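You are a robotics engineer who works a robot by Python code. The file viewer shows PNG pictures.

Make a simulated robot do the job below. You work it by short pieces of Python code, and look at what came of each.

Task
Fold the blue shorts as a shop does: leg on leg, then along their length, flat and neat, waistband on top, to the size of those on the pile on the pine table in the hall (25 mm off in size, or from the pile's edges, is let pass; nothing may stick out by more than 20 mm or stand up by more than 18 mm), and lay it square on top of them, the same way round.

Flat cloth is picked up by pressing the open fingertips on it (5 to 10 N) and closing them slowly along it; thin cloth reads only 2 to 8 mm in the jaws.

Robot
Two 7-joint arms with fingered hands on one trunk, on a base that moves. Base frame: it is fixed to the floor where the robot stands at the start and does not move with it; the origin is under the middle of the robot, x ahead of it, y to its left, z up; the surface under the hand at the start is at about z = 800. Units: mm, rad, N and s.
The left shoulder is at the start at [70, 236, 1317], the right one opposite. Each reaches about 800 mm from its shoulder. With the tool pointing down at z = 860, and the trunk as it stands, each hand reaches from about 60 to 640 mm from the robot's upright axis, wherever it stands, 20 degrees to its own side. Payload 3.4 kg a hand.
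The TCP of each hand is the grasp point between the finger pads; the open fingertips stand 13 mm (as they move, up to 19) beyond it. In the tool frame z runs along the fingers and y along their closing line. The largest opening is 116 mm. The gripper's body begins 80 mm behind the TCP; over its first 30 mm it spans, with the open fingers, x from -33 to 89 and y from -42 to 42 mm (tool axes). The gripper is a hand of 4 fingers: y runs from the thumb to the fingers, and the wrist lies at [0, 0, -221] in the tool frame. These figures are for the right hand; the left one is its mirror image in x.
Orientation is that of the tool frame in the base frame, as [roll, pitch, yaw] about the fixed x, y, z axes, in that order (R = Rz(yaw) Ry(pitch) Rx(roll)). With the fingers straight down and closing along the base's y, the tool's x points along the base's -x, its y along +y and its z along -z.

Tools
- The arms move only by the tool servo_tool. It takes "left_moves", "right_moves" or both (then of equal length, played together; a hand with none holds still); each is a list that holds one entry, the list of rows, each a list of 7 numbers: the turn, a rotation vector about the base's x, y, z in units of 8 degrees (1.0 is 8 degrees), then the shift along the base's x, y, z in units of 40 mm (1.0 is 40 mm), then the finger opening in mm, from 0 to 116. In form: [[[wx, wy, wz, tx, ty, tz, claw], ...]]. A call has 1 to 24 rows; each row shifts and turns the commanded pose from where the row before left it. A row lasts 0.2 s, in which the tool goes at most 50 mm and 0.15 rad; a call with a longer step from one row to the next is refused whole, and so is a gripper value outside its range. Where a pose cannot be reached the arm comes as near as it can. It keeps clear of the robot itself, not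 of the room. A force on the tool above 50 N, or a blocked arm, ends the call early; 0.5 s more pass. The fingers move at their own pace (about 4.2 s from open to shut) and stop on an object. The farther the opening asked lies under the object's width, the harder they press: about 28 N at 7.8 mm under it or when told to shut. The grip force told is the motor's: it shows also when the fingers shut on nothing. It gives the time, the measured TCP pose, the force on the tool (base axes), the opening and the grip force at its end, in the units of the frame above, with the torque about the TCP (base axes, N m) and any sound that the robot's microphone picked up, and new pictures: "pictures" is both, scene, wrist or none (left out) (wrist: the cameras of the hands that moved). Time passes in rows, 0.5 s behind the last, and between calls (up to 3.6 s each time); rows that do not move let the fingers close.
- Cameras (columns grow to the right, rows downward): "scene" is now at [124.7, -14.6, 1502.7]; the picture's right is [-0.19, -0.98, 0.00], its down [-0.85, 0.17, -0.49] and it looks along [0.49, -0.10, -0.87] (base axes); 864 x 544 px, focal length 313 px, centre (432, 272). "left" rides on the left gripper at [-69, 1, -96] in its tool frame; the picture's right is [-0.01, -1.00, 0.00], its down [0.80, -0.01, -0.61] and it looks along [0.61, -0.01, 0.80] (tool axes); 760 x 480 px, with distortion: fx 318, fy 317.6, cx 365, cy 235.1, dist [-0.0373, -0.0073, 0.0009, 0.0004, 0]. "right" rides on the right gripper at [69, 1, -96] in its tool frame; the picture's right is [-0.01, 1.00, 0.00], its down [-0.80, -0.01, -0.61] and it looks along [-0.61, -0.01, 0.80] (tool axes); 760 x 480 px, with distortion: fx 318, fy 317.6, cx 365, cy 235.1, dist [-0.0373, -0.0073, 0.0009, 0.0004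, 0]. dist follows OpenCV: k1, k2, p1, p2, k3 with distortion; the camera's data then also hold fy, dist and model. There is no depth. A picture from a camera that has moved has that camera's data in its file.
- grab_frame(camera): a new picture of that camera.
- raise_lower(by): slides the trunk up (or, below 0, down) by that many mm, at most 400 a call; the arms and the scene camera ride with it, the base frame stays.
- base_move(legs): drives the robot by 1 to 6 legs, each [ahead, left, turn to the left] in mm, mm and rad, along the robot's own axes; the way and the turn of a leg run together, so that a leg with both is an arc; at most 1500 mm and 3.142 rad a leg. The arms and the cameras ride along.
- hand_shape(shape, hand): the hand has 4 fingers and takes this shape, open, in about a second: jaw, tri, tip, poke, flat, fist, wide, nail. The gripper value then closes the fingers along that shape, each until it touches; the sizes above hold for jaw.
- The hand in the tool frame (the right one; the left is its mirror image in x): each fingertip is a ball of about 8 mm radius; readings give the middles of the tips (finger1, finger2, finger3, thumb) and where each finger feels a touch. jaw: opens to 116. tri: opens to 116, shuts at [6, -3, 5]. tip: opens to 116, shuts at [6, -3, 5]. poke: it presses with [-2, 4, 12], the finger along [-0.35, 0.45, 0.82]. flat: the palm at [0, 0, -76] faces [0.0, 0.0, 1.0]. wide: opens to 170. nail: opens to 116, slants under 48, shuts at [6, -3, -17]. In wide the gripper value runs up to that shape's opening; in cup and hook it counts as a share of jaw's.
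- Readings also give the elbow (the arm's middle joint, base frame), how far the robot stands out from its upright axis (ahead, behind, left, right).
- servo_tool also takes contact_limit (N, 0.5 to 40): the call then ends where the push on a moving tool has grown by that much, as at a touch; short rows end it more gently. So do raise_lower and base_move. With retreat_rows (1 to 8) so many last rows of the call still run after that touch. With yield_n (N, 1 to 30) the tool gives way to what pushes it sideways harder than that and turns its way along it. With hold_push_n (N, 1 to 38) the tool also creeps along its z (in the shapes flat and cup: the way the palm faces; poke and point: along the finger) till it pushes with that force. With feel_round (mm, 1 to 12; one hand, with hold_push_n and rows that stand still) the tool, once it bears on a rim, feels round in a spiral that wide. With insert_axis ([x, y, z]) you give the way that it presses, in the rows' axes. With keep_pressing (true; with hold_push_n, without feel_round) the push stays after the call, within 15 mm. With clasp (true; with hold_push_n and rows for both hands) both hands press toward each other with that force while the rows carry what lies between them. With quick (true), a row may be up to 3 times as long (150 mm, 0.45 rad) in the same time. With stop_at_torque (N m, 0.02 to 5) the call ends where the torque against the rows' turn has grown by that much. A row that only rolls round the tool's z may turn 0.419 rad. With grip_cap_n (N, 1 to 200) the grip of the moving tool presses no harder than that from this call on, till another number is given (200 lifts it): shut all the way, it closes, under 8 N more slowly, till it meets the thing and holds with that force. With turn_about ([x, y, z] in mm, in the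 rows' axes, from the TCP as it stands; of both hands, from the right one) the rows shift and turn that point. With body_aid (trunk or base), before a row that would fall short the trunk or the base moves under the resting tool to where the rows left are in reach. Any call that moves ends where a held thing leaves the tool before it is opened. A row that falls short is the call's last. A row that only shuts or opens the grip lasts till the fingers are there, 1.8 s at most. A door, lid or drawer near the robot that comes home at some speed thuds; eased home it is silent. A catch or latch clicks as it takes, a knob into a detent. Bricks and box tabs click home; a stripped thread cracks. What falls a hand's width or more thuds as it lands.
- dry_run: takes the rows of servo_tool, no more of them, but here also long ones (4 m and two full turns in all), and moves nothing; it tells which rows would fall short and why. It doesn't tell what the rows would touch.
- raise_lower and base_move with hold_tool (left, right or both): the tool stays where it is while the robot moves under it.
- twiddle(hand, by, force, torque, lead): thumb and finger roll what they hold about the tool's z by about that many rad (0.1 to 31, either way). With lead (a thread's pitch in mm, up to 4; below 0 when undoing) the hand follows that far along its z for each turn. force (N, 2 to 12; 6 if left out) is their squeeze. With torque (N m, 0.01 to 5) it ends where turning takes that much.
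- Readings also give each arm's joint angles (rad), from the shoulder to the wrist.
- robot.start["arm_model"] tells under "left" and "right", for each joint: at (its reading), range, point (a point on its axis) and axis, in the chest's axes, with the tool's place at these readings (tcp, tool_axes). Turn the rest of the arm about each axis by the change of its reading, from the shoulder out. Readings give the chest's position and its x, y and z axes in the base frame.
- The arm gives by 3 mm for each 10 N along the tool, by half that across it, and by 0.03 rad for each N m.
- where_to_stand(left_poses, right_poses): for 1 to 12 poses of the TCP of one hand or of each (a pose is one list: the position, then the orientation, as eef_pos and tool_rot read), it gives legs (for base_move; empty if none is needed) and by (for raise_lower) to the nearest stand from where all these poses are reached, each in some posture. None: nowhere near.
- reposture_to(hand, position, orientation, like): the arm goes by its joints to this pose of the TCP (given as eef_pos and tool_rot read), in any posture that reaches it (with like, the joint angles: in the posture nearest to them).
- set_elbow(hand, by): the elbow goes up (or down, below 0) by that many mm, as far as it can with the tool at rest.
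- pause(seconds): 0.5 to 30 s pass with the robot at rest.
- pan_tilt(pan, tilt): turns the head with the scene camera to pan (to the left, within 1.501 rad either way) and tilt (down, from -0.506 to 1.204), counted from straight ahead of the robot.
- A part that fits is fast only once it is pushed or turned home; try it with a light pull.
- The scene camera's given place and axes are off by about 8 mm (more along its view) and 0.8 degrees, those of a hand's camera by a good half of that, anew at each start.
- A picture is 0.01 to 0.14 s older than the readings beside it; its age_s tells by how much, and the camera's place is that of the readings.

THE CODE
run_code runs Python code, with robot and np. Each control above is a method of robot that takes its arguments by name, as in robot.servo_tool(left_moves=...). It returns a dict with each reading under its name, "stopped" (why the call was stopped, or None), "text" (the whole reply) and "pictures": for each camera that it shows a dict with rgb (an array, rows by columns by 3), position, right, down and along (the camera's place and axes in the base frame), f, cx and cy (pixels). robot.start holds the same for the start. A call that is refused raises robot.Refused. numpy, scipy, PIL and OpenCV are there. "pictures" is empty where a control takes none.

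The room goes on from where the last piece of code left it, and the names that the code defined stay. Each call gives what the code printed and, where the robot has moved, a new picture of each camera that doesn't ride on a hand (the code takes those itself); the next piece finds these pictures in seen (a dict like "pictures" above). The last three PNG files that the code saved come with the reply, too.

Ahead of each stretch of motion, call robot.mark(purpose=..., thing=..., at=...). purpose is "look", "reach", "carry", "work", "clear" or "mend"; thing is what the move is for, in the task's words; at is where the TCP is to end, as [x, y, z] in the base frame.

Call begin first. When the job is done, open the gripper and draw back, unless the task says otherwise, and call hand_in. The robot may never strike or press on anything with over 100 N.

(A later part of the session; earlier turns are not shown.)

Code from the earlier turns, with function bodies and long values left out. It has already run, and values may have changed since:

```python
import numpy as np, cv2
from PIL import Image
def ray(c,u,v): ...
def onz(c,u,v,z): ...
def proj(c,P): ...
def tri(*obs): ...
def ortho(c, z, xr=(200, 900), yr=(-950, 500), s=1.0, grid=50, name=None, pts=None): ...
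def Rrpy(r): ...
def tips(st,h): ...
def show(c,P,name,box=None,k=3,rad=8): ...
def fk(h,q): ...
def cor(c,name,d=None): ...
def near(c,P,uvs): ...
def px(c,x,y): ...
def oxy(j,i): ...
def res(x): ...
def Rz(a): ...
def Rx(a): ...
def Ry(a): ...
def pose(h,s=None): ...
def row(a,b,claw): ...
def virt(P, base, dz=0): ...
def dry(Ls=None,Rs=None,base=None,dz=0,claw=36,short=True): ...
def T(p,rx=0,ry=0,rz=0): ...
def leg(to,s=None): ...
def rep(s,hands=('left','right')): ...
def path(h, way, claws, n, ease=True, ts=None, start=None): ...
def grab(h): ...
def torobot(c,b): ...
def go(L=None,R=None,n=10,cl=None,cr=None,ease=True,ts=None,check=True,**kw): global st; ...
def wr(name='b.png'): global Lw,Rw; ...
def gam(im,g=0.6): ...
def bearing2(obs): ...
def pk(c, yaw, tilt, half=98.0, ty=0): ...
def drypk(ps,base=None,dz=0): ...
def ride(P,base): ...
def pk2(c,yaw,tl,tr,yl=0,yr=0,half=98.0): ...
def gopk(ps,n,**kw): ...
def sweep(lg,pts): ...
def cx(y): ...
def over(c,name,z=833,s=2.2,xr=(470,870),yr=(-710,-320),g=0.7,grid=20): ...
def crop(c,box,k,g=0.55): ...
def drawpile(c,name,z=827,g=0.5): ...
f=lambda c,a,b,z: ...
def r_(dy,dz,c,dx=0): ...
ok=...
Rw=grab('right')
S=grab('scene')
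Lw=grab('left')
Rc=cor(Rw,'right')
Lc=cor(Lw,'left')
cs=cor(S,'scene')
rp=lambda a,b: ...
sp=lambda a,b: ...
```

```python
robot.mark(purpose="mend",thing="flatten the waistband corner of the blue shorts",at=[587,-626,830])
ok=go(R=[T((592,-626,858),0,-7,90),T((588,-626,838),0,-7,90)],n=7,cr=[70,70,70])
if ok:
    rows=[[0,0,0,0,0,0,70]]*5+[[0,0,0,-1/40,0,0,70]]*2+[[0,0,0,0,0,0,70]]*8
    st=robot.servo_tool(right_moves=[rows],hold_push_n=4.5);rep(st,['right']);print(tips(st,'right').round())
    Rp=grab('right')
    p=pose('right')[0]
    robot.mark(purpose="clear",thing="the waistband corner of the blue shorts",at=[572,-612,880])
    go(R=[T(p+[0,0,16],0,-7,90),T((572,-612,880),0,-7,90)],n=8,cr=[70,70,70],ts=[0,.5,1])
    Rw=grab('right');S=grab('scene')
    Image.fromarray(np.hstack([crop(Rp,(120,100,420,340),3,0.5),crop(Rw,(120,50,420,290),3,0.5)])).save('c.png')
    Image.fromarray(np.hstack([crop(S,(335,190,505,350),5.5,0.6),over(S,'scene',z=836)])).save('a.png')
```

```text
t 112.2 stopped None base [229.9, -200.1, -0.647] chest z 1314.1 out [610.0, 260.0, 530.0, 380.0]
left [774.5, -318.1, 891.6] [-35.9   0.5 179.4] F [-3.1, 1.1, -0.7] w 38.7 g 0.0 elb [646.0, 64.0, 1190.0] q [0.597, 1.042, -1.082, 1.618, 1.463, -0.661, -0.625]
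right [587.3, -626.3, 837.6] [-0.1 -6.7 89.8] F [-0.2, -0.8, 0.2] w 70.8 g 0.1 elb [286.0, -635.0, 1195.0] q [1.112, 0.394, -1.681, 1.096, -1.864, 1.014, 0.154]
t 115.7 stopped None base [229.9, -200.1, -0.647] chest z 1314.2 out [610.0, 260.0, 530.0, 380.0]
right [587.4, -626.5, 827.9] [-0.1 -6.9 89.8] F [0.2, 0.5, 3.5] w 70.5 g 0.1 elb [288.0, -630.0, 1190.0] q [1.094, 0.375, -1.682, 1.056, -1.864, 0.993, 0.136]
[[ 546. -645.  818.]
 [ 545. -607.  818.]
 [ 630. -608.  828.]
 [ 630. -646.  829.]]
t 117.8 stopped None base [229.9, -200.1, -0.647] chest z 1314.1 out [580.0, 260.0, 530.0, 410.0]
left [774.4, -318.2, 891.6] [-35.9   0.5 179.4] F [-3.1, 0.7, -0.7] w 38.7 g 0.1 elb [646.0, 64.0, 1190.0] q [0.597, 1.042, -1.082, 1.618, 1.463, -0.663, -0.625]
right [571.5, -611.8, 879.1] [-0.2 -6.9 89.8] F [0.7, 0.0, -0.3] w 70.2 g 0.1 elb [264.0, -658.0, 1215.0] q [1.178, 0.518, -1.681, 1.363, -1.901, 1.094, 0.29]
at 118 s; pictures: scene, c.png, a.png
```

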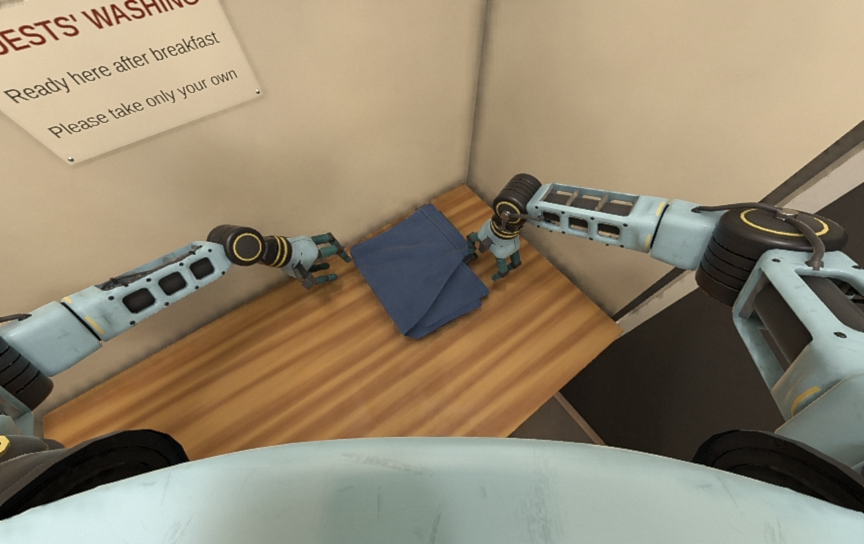

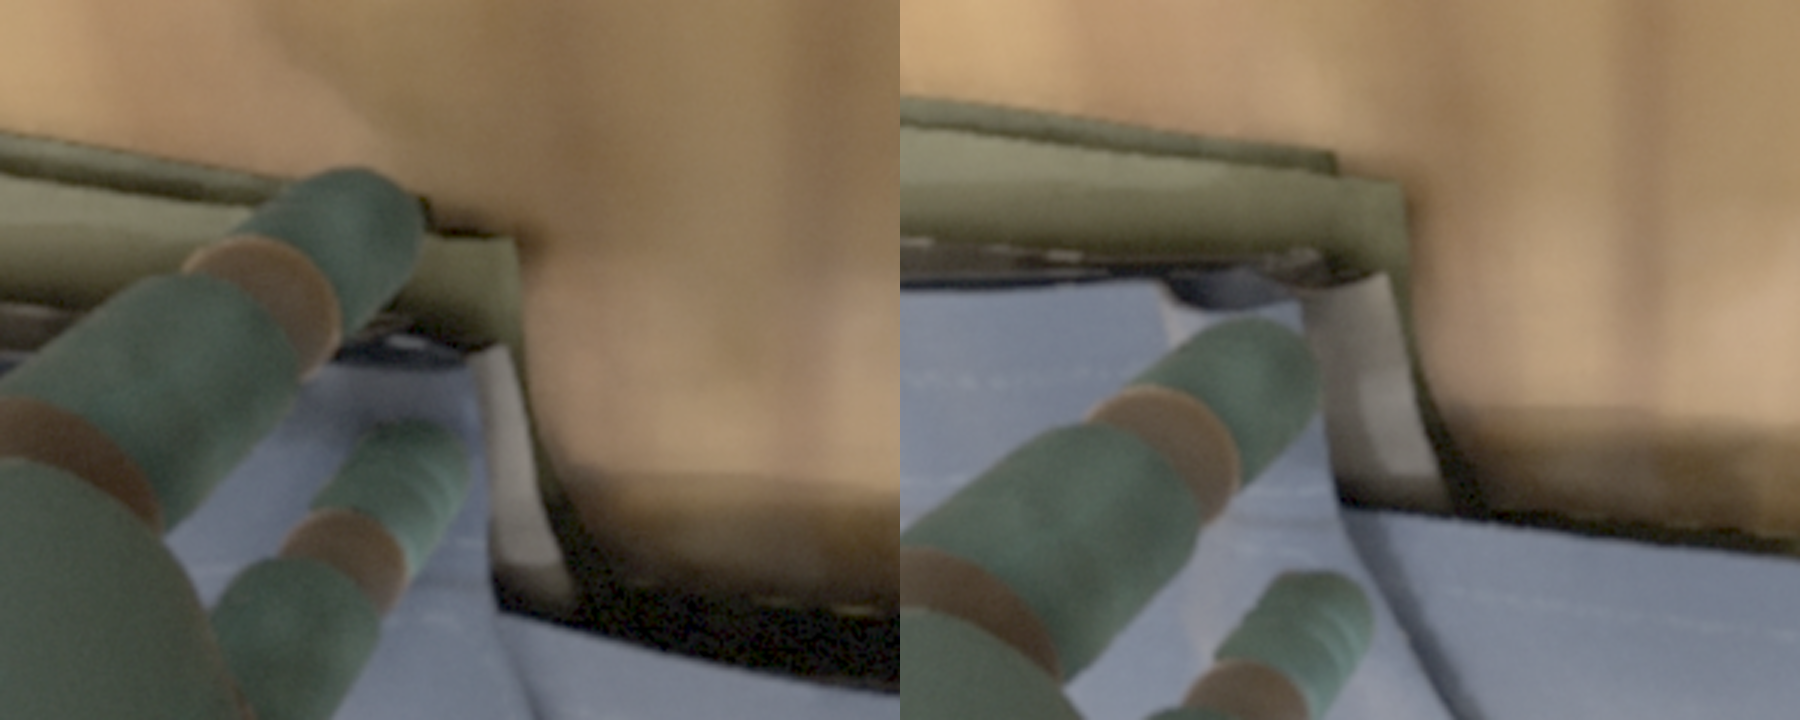

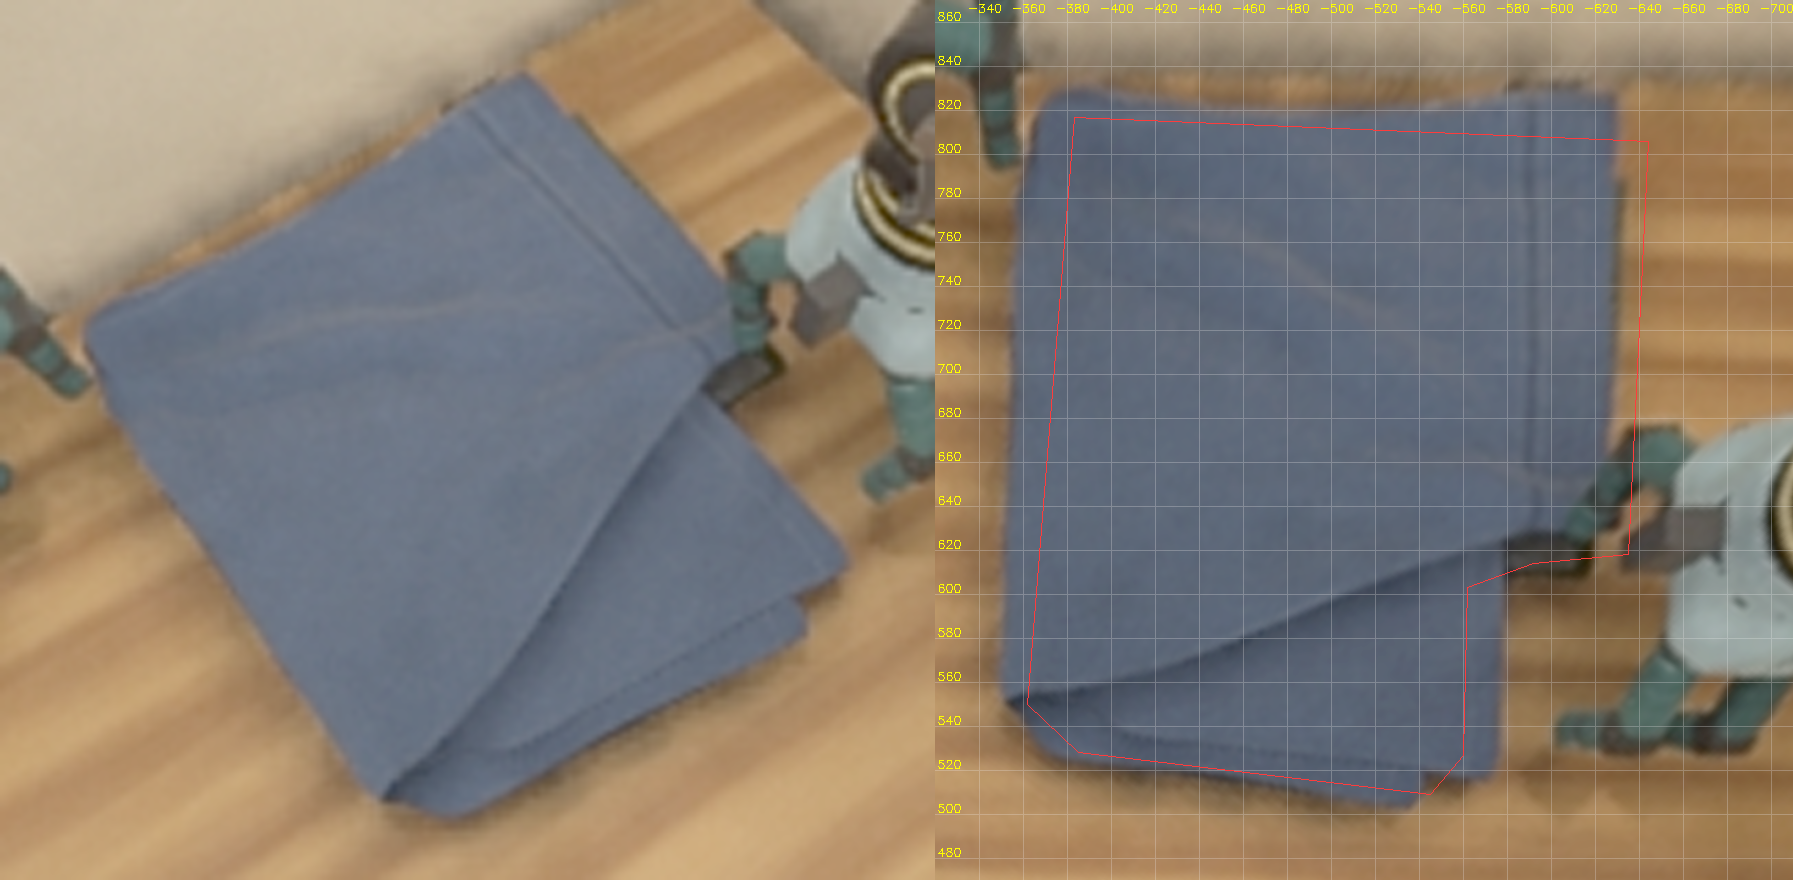

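```python
robot.mark(purpose="mend",thing="the inner leg of the blue shorts, which sticks out",at=[503,-456,858])
go(R=[T((535,-535,878),0,-7,90),T((503,-456,858),0,-7,90)],n=10,cr=[70,70,70])
Rw=grab('right');S=grab('scene')
Image.fromarray(crop(Rw,(0,0,620,420),2.8,0.5)).save('c.png')
Image.fromarray(np.hstack([crop(S,(335,190,505,350),5.5,0.6),over(Rw,'right',z=831)])).save('a.png')
```

```text
t 120.3 stopped None base [229.9, -200.1, -0.647] chest z 1314.1 out [550.0, 260.0, 530.0, 400.0]
left [774.6, -318.0, 891.5] [-35.9   0.5 179.4] F [-3.0, 0.7, -0.4] w 38.7 g 0.1 elb [646.0, 63.0, 1190.0] q [0.599, 1.04, -1.082, 1.616, 1.463, -0.663, -0.625]
right [503.2, -455.9, 858.7] [ 0.1 -7.1 90.3] F [-0.1, -0.7, 0.3] w 70.2 g 0.0 elb [260.0, -646.0, 1187.0] q [1.073, 0.485, -1.799, 1.805, -2.231, 1.171, 0.843]
at 120 s; pictures: scene, c.png, a.png
```

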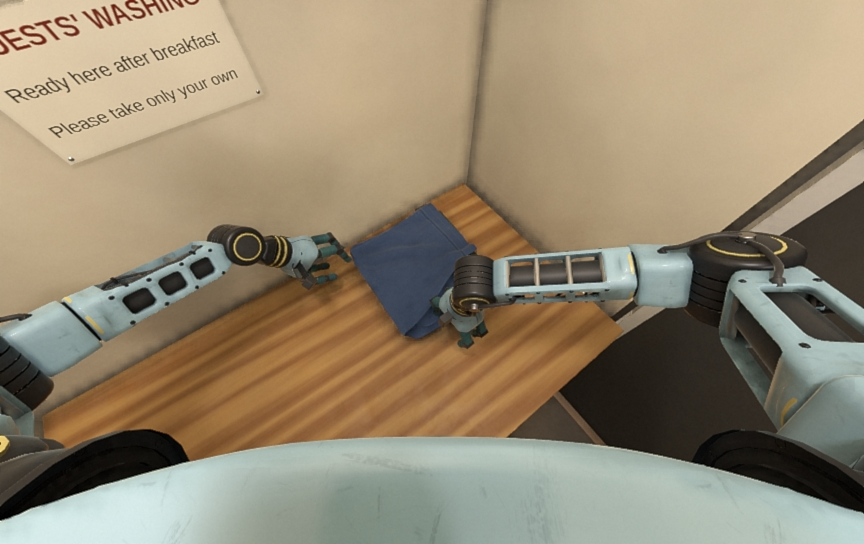

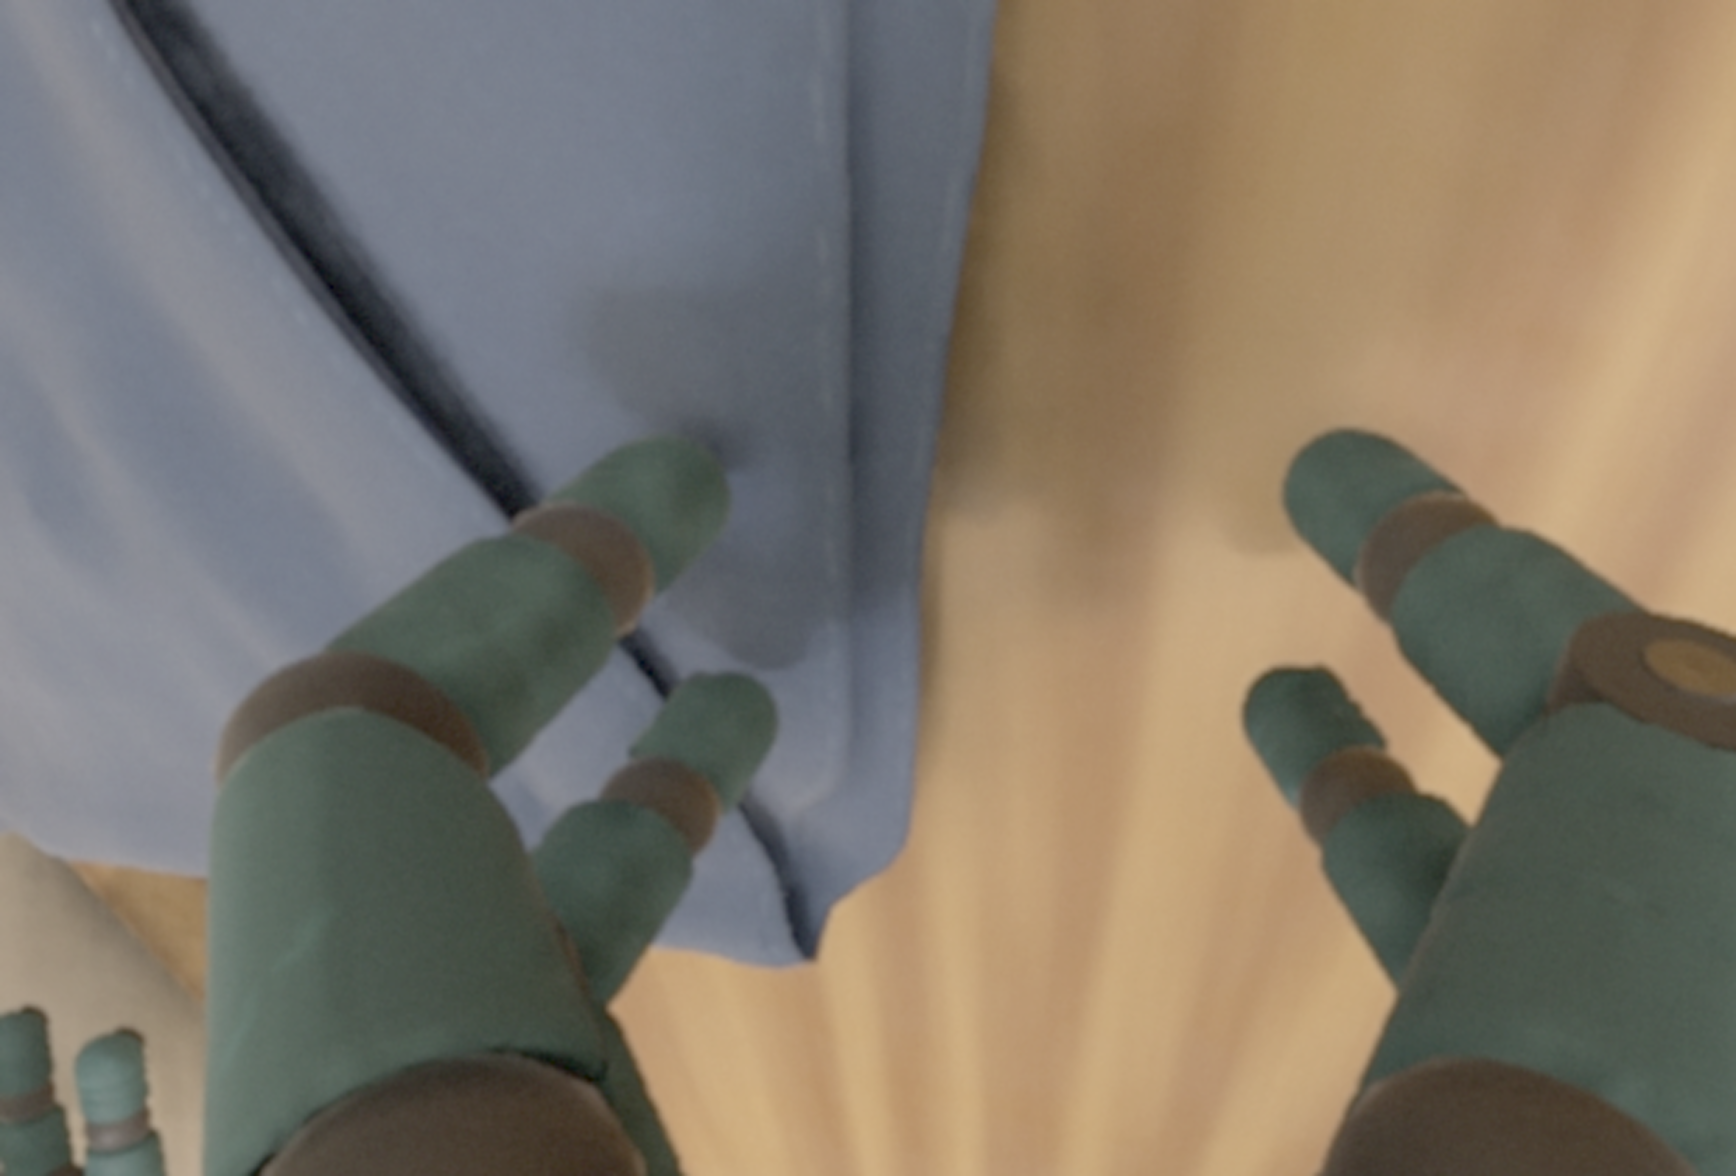

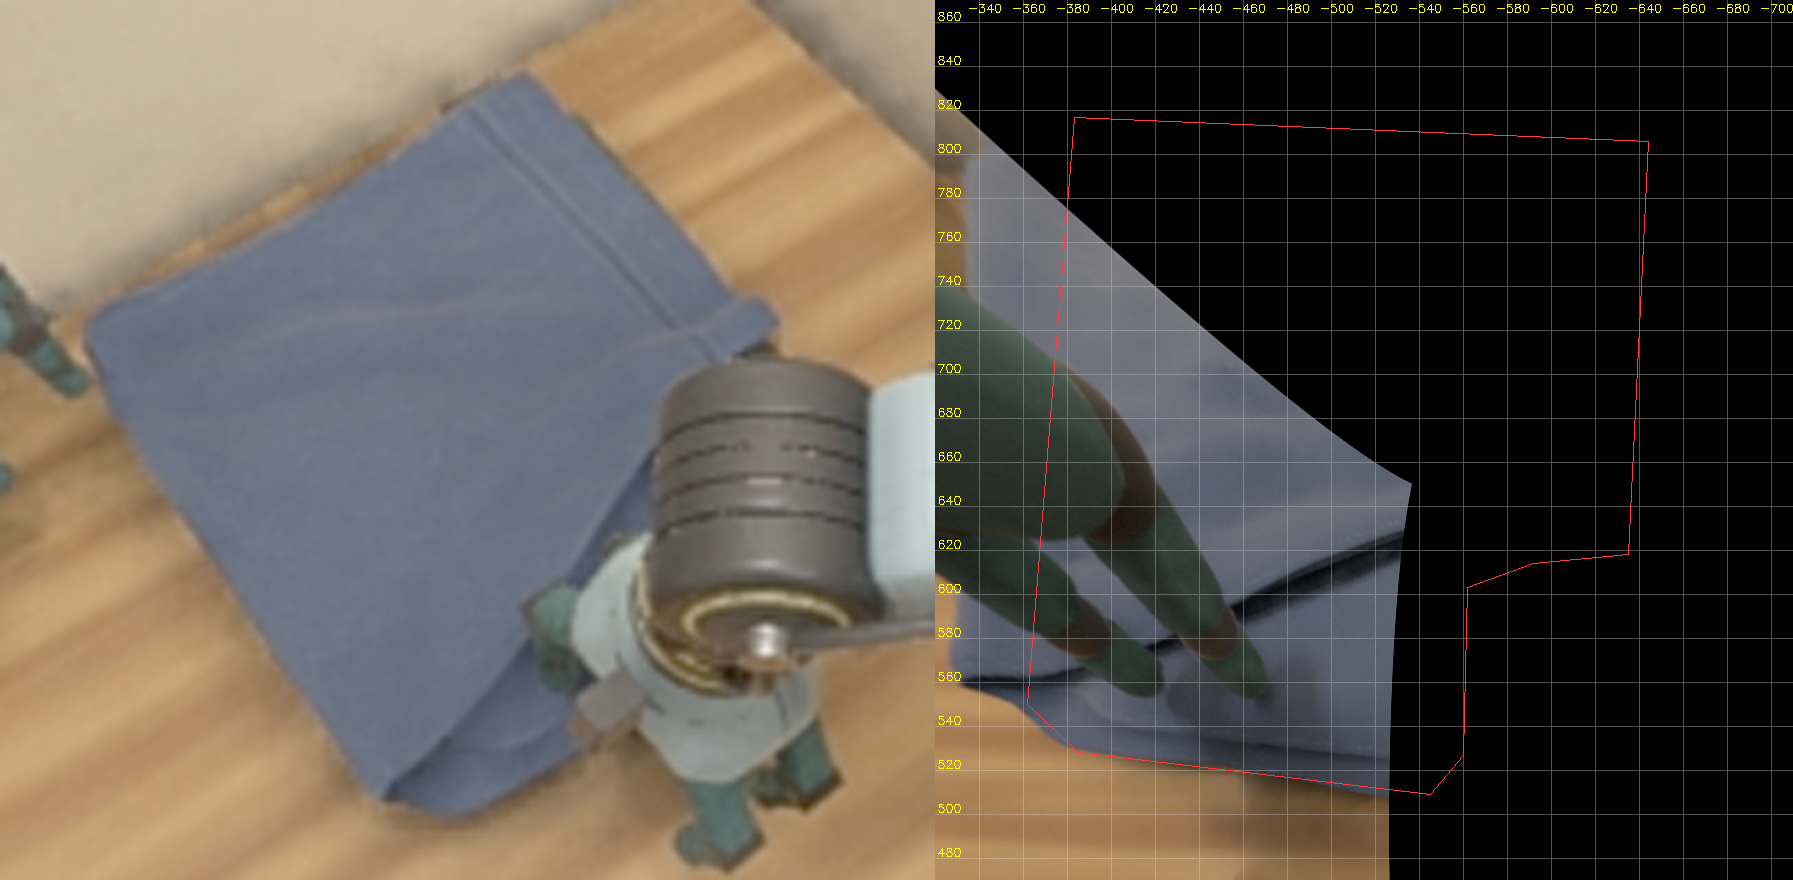

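```python
robot.mark(purpose="mend",thing="slide in the inner leg of the blue shorts",at=[500,-438,836])
ok=go(R=[T((503,-456,840),0,-7,90)],n=4,cr=[70,70])
rows=[[0,0,0,0,0,0,70]]*5+[[0,0,0,-0.3/40,1.8/40,0,70]]*10+[[0,0,0,0,0,0,70]]
st=robot.servo_tool(right_moves=[rows],hold_push_n=2.5);rep(st,['right']);print(tips(st,'right').round())
Rw=grab('right');S=grab('scene')
Image.fromarray(crop(Rw,(0,0,620,420),2.8,0.5)).save('c.png')
Image.fromarray(np.hstack([crop(S,(335,190,505,350),5.5,0.6),over(Rw,'right',z=831)])).save('a.png')
```

```text
t 121.4 stopped None base [229.9, -200.1, -0.647] chest z 1314.1 out [550.0, 260.0, 530.0, 400.0]
left [774.5, -318.0, 891.6] [-35.9   0.5 179.4] F [-3.0, 0.9, -0.4] w 38.7 g 0.0 elb [646.0, 63.0, 1190.0] q [0.599, 1.042, -1.082, 1.616, 1.463, -0.663, -0.625]
right [503.0, -455.7, 840.8] [ 0.2 -7.  89.8] F [0.6, 0.3, 2.0] w 70.5 g 0.1 elb [261.0, -640.0, 1179.0] q [1.044, 0.466, -1.812, 1.751, -2.251, 1.138, 0.841]
t 125.0 stopped None base [229.9, -200.1, -0.647] chest z 1314.1 out [550.0, 260.0, 530.0, 390.0]
right [500.3, -437.7, 837.7] [ 0.2 -7.  89.8] F [0.4, -1.0, 1.1] w 71.4 g 0.0 elb [267.0, -633.0, 1173.0] q [1.023, 0.431, -1.819, 1.756, -2.283, 1.155, 0.888]
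[[ 459. -457.  827.]
 [ 458. -419.  828.]
 [ 543. -418.  838.]
 [ 543. -457.  838.]]
at 125 s; pictures: scene, c.png, a.png
```

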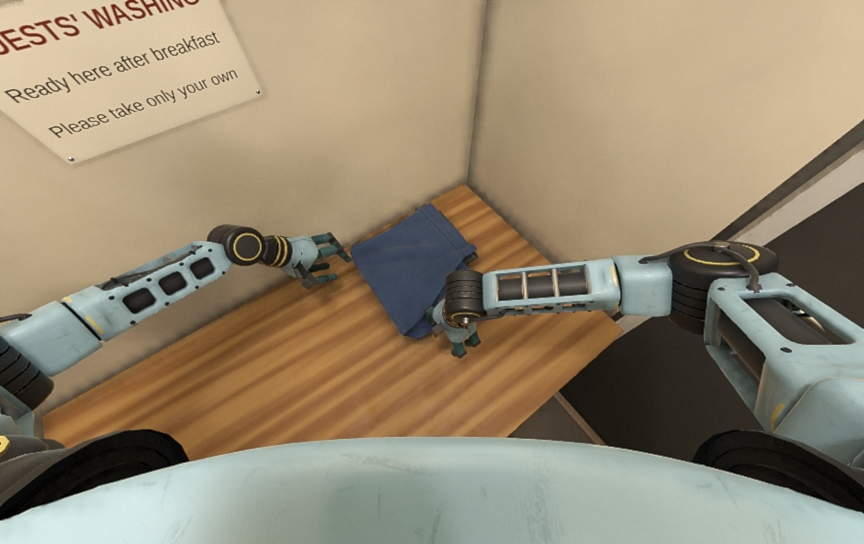

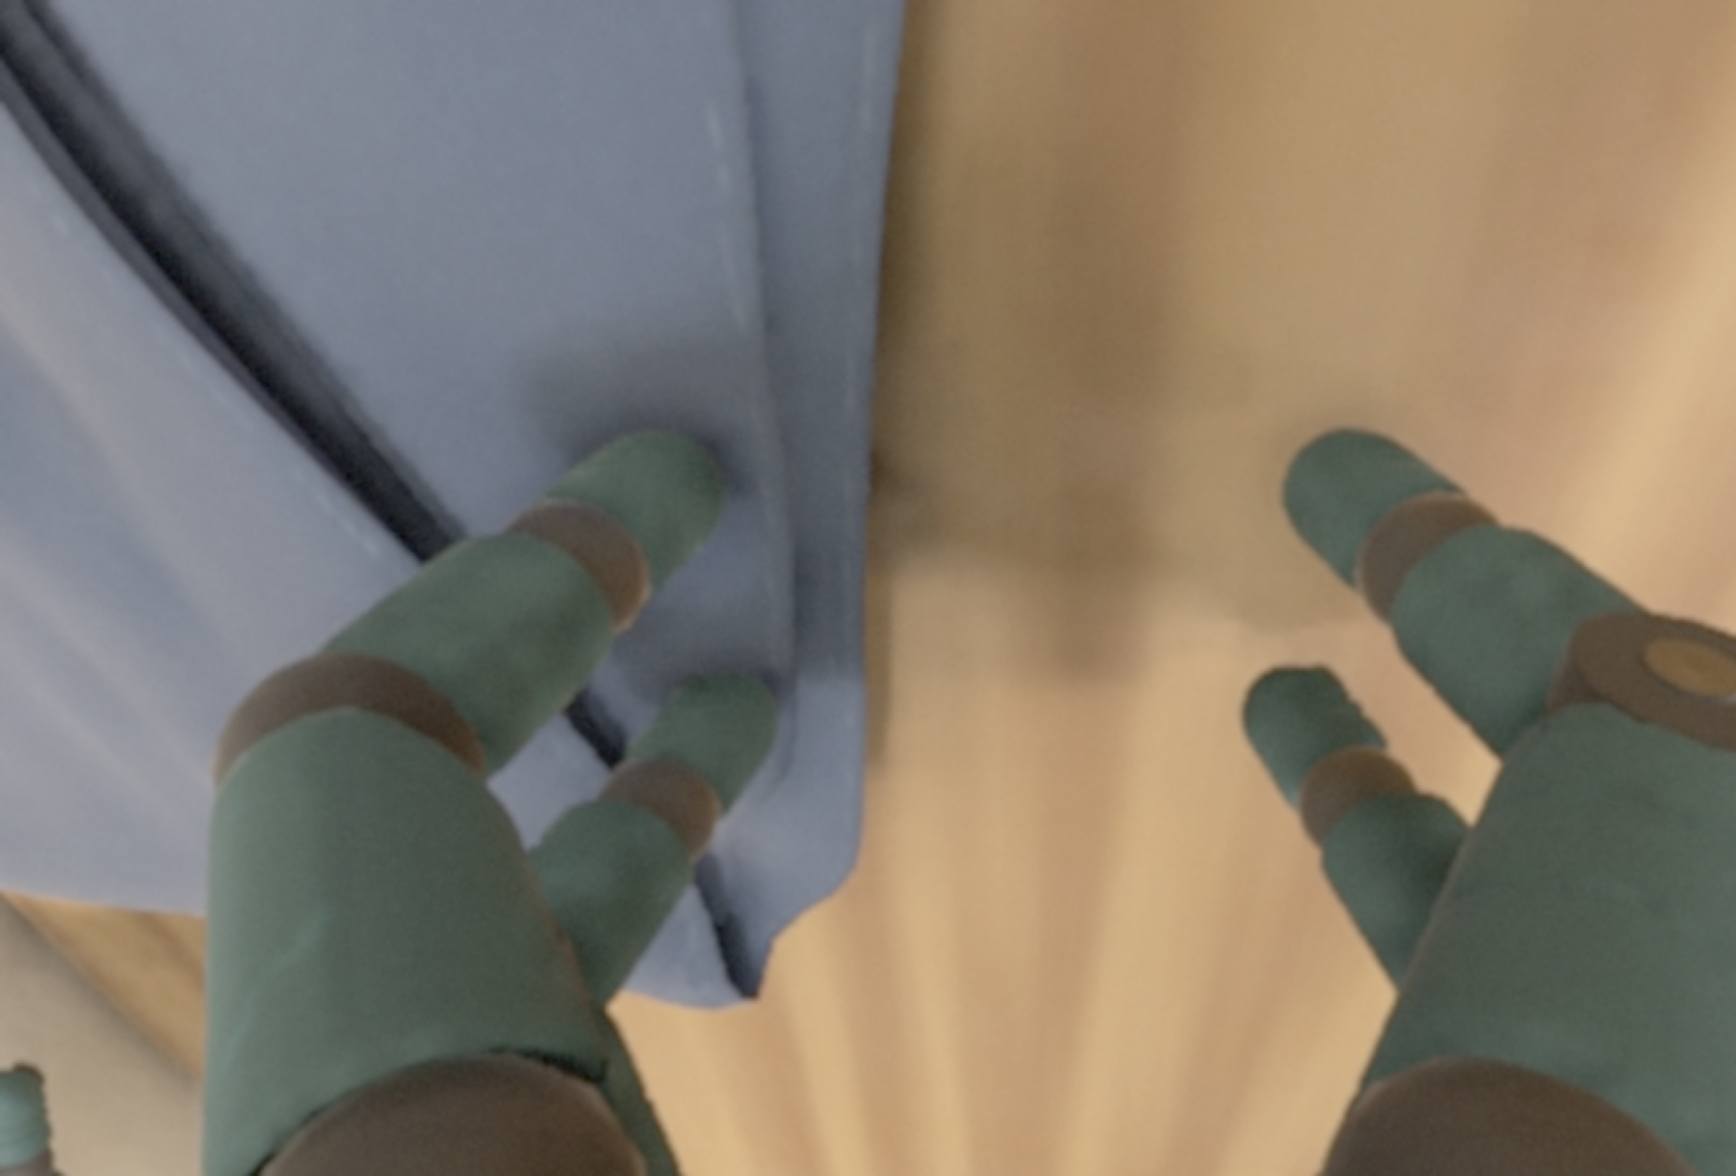

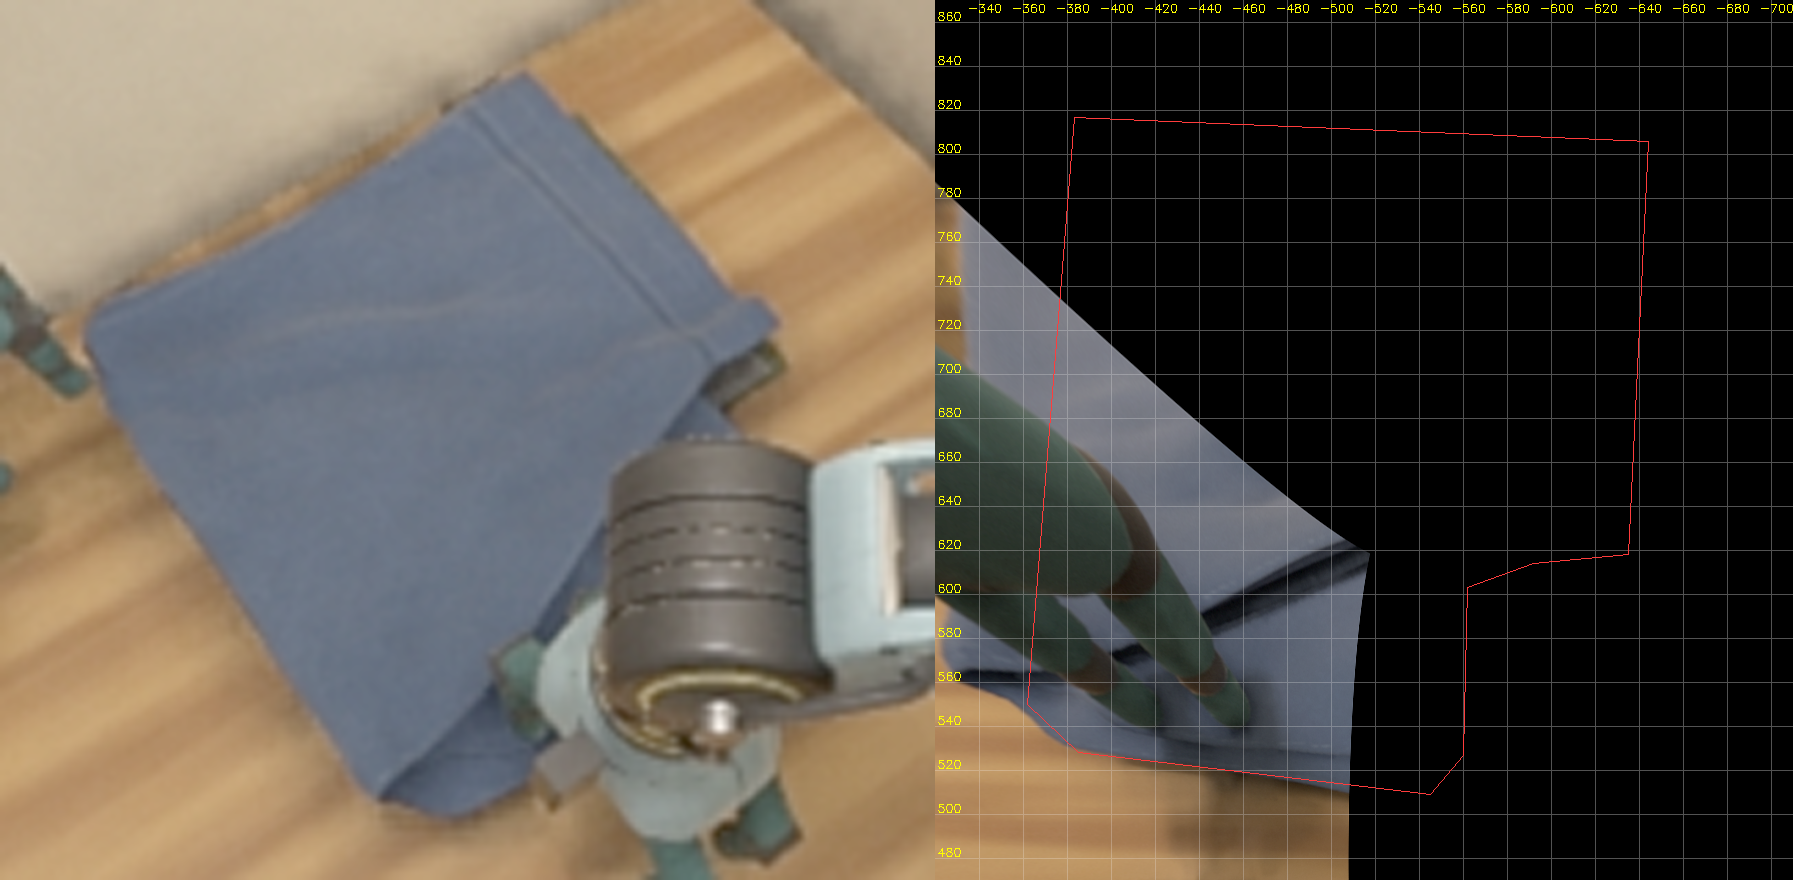

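```python
def og(c,name,z,xr,yr,s,g=0.5,grid=10):
    im=ortho(cor(c,name),z,xr=xr,yr=yr,s=s,grid=0).astype(float)
    im=np.clip((im-25)*2.6,0,255).astype(np.uint8).copy()
    for x in range(int(np.ceil(xr[0]/20))*20,xr[1],20): cv2.putText(im,'-'+str(x),(0,int((xr[1]-x)*s)+4),0,0.45,(255,255,0),1)
    for y in range(int(np.ceil(yr[0]/20))*20,yr[1],20):
        j=int((yr[1]-y)*s);cv2.line(im,(j,0),(j,14),(255,255,0),1);cv2.putText(im,str(y),(j+2,12),0,0.45,(255,255,0),1)
    return im
Image.fromarray(og(Rw,'right',831,(500,620),(-520,-320),8)).save('a.png')
Image.fromarray(np.clip((cv2.resize(S['rgb'][285:345,390:450],None,fx=14,fy=14,interpolation=cv2.INTER_CUBIC).astype(float)-20)*3,0,255).astype(np.uint8)).save('b.png')
```

```text
at 125 s; pictures: a.png, b.png
```

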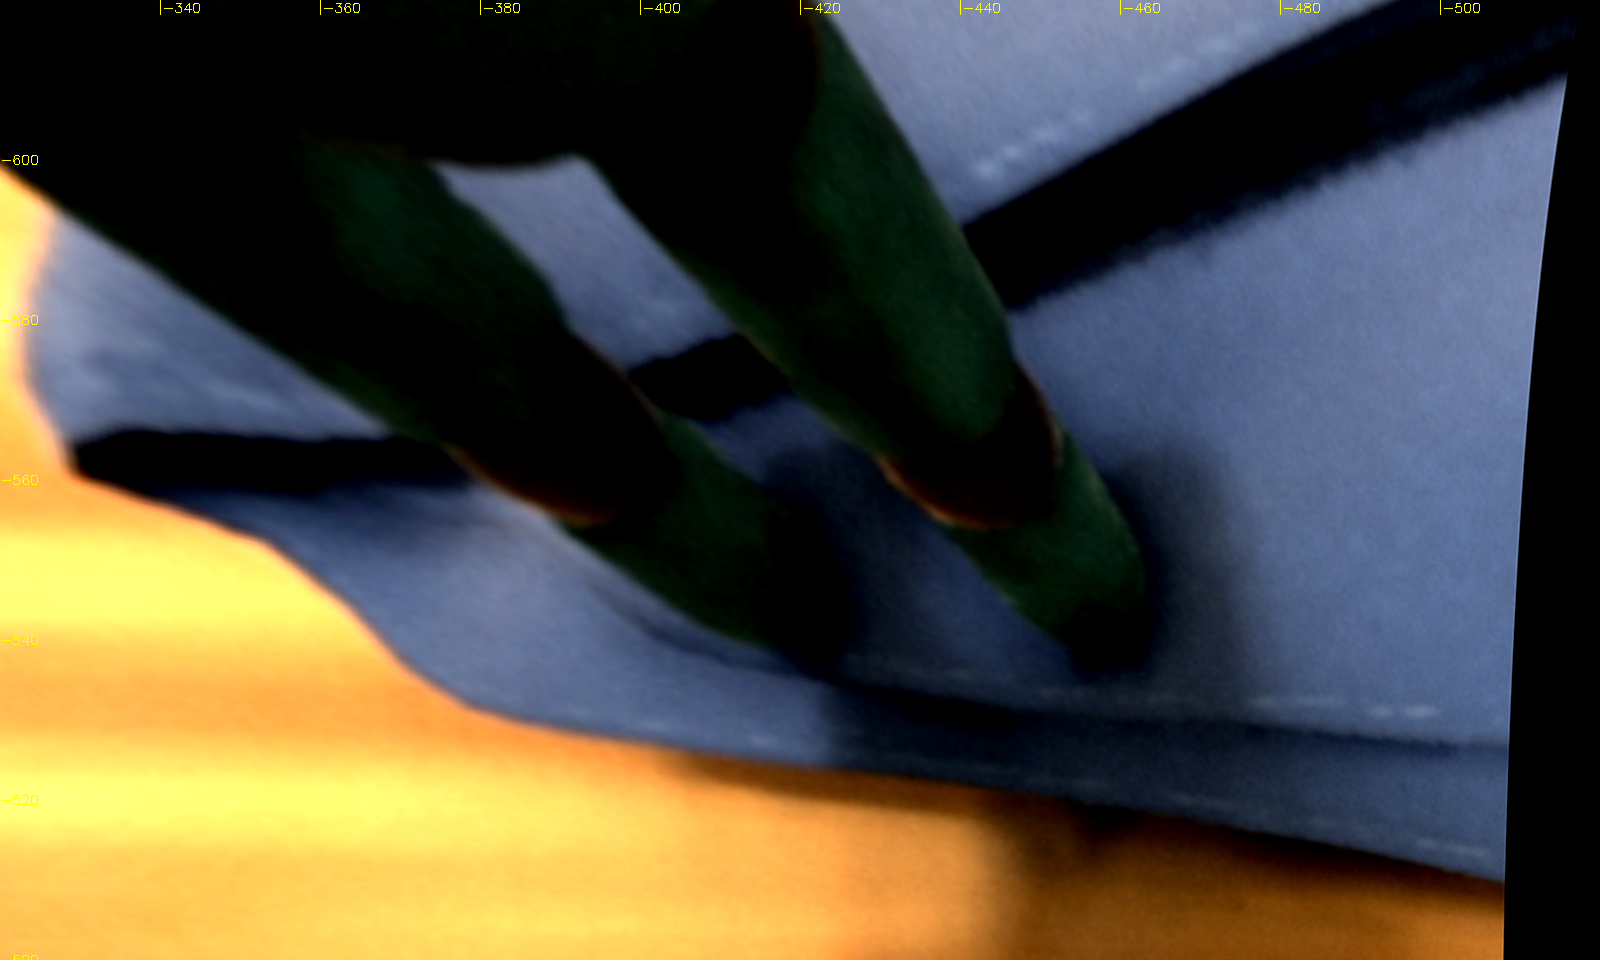

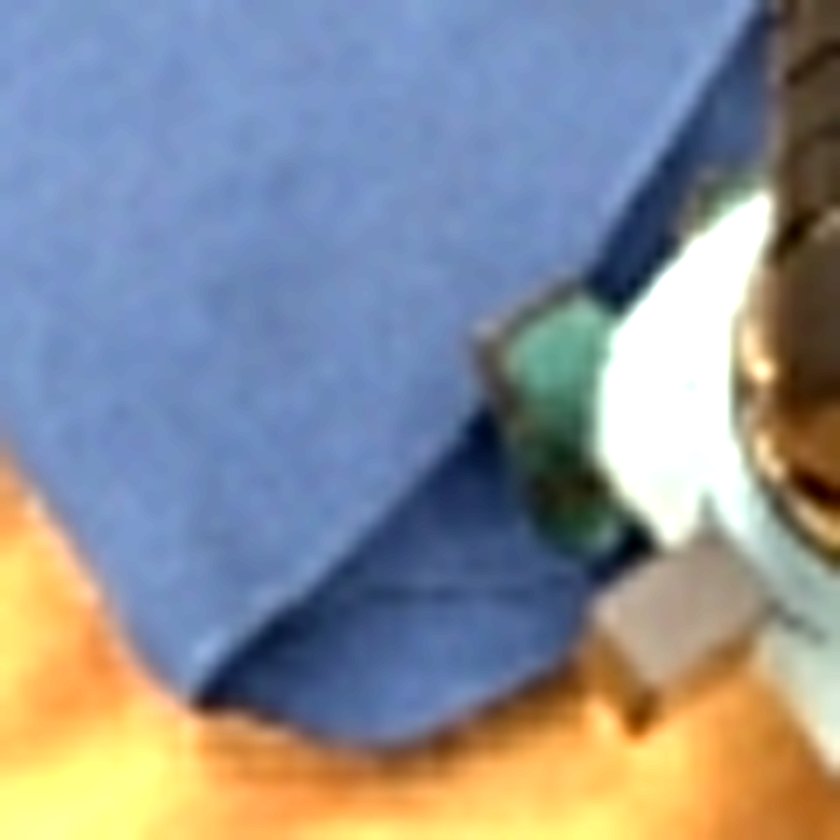

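```python
Ra,Sa=Rw,S
robot.mark(purpose="mend",thing="slide in the inner leg of the blue shorts",at=[499,-429,835])
rows=[[0,0,0,0,0,0,70]]*5+[[0,0,0,-0.1/40,1.5/40,0,70]]*6+[[0,0,0,0,0,0,70]]
st=robot.servo_tool(right_moves=[rows],hold_push_n=5.5);rep(st,['right']);print(tips(st,'right').round(),st['right_moment'])
Rw=grab('right');S=grab('scene')
Image.fromarray(np.vstack([og(Ra,'right',830,(505,600),(-520,-320),7),og(Rw,'right',830,(505,600),(-520,-320),7)])).save('a.png')
Image.fromarray(np.hstack([crop(Sa,(335,190,505,350),5.5,0.6),crop(S,(335,190,505,350),5.5,0.6)])).save('b.png')
```

```text
t 127.7 stopped None base [229.9, -200.1, -0.647] chest z 1314.1 out [550.0, 260.0, 530.0, 380.0]
right [500.4, -429.2, 829.8] [ 0.2 -7.2 89.7] F [0.0, -1.8, 3.7] w 70.8 g 0.1 elb [270.0, -627.0, 1167.0] q [1.002, 0.405, -1.824, 1.731, -2.306, 1.15, 0.906]
[[ 459. -448.  819.]
 [ 458. -410.  820.]
 [ 543. -411.  830.]
 [ 543. -449.  831.]] [0.0, -0.09, -0.06]
at 128 s; pictures: scene, a.png, b.png
```

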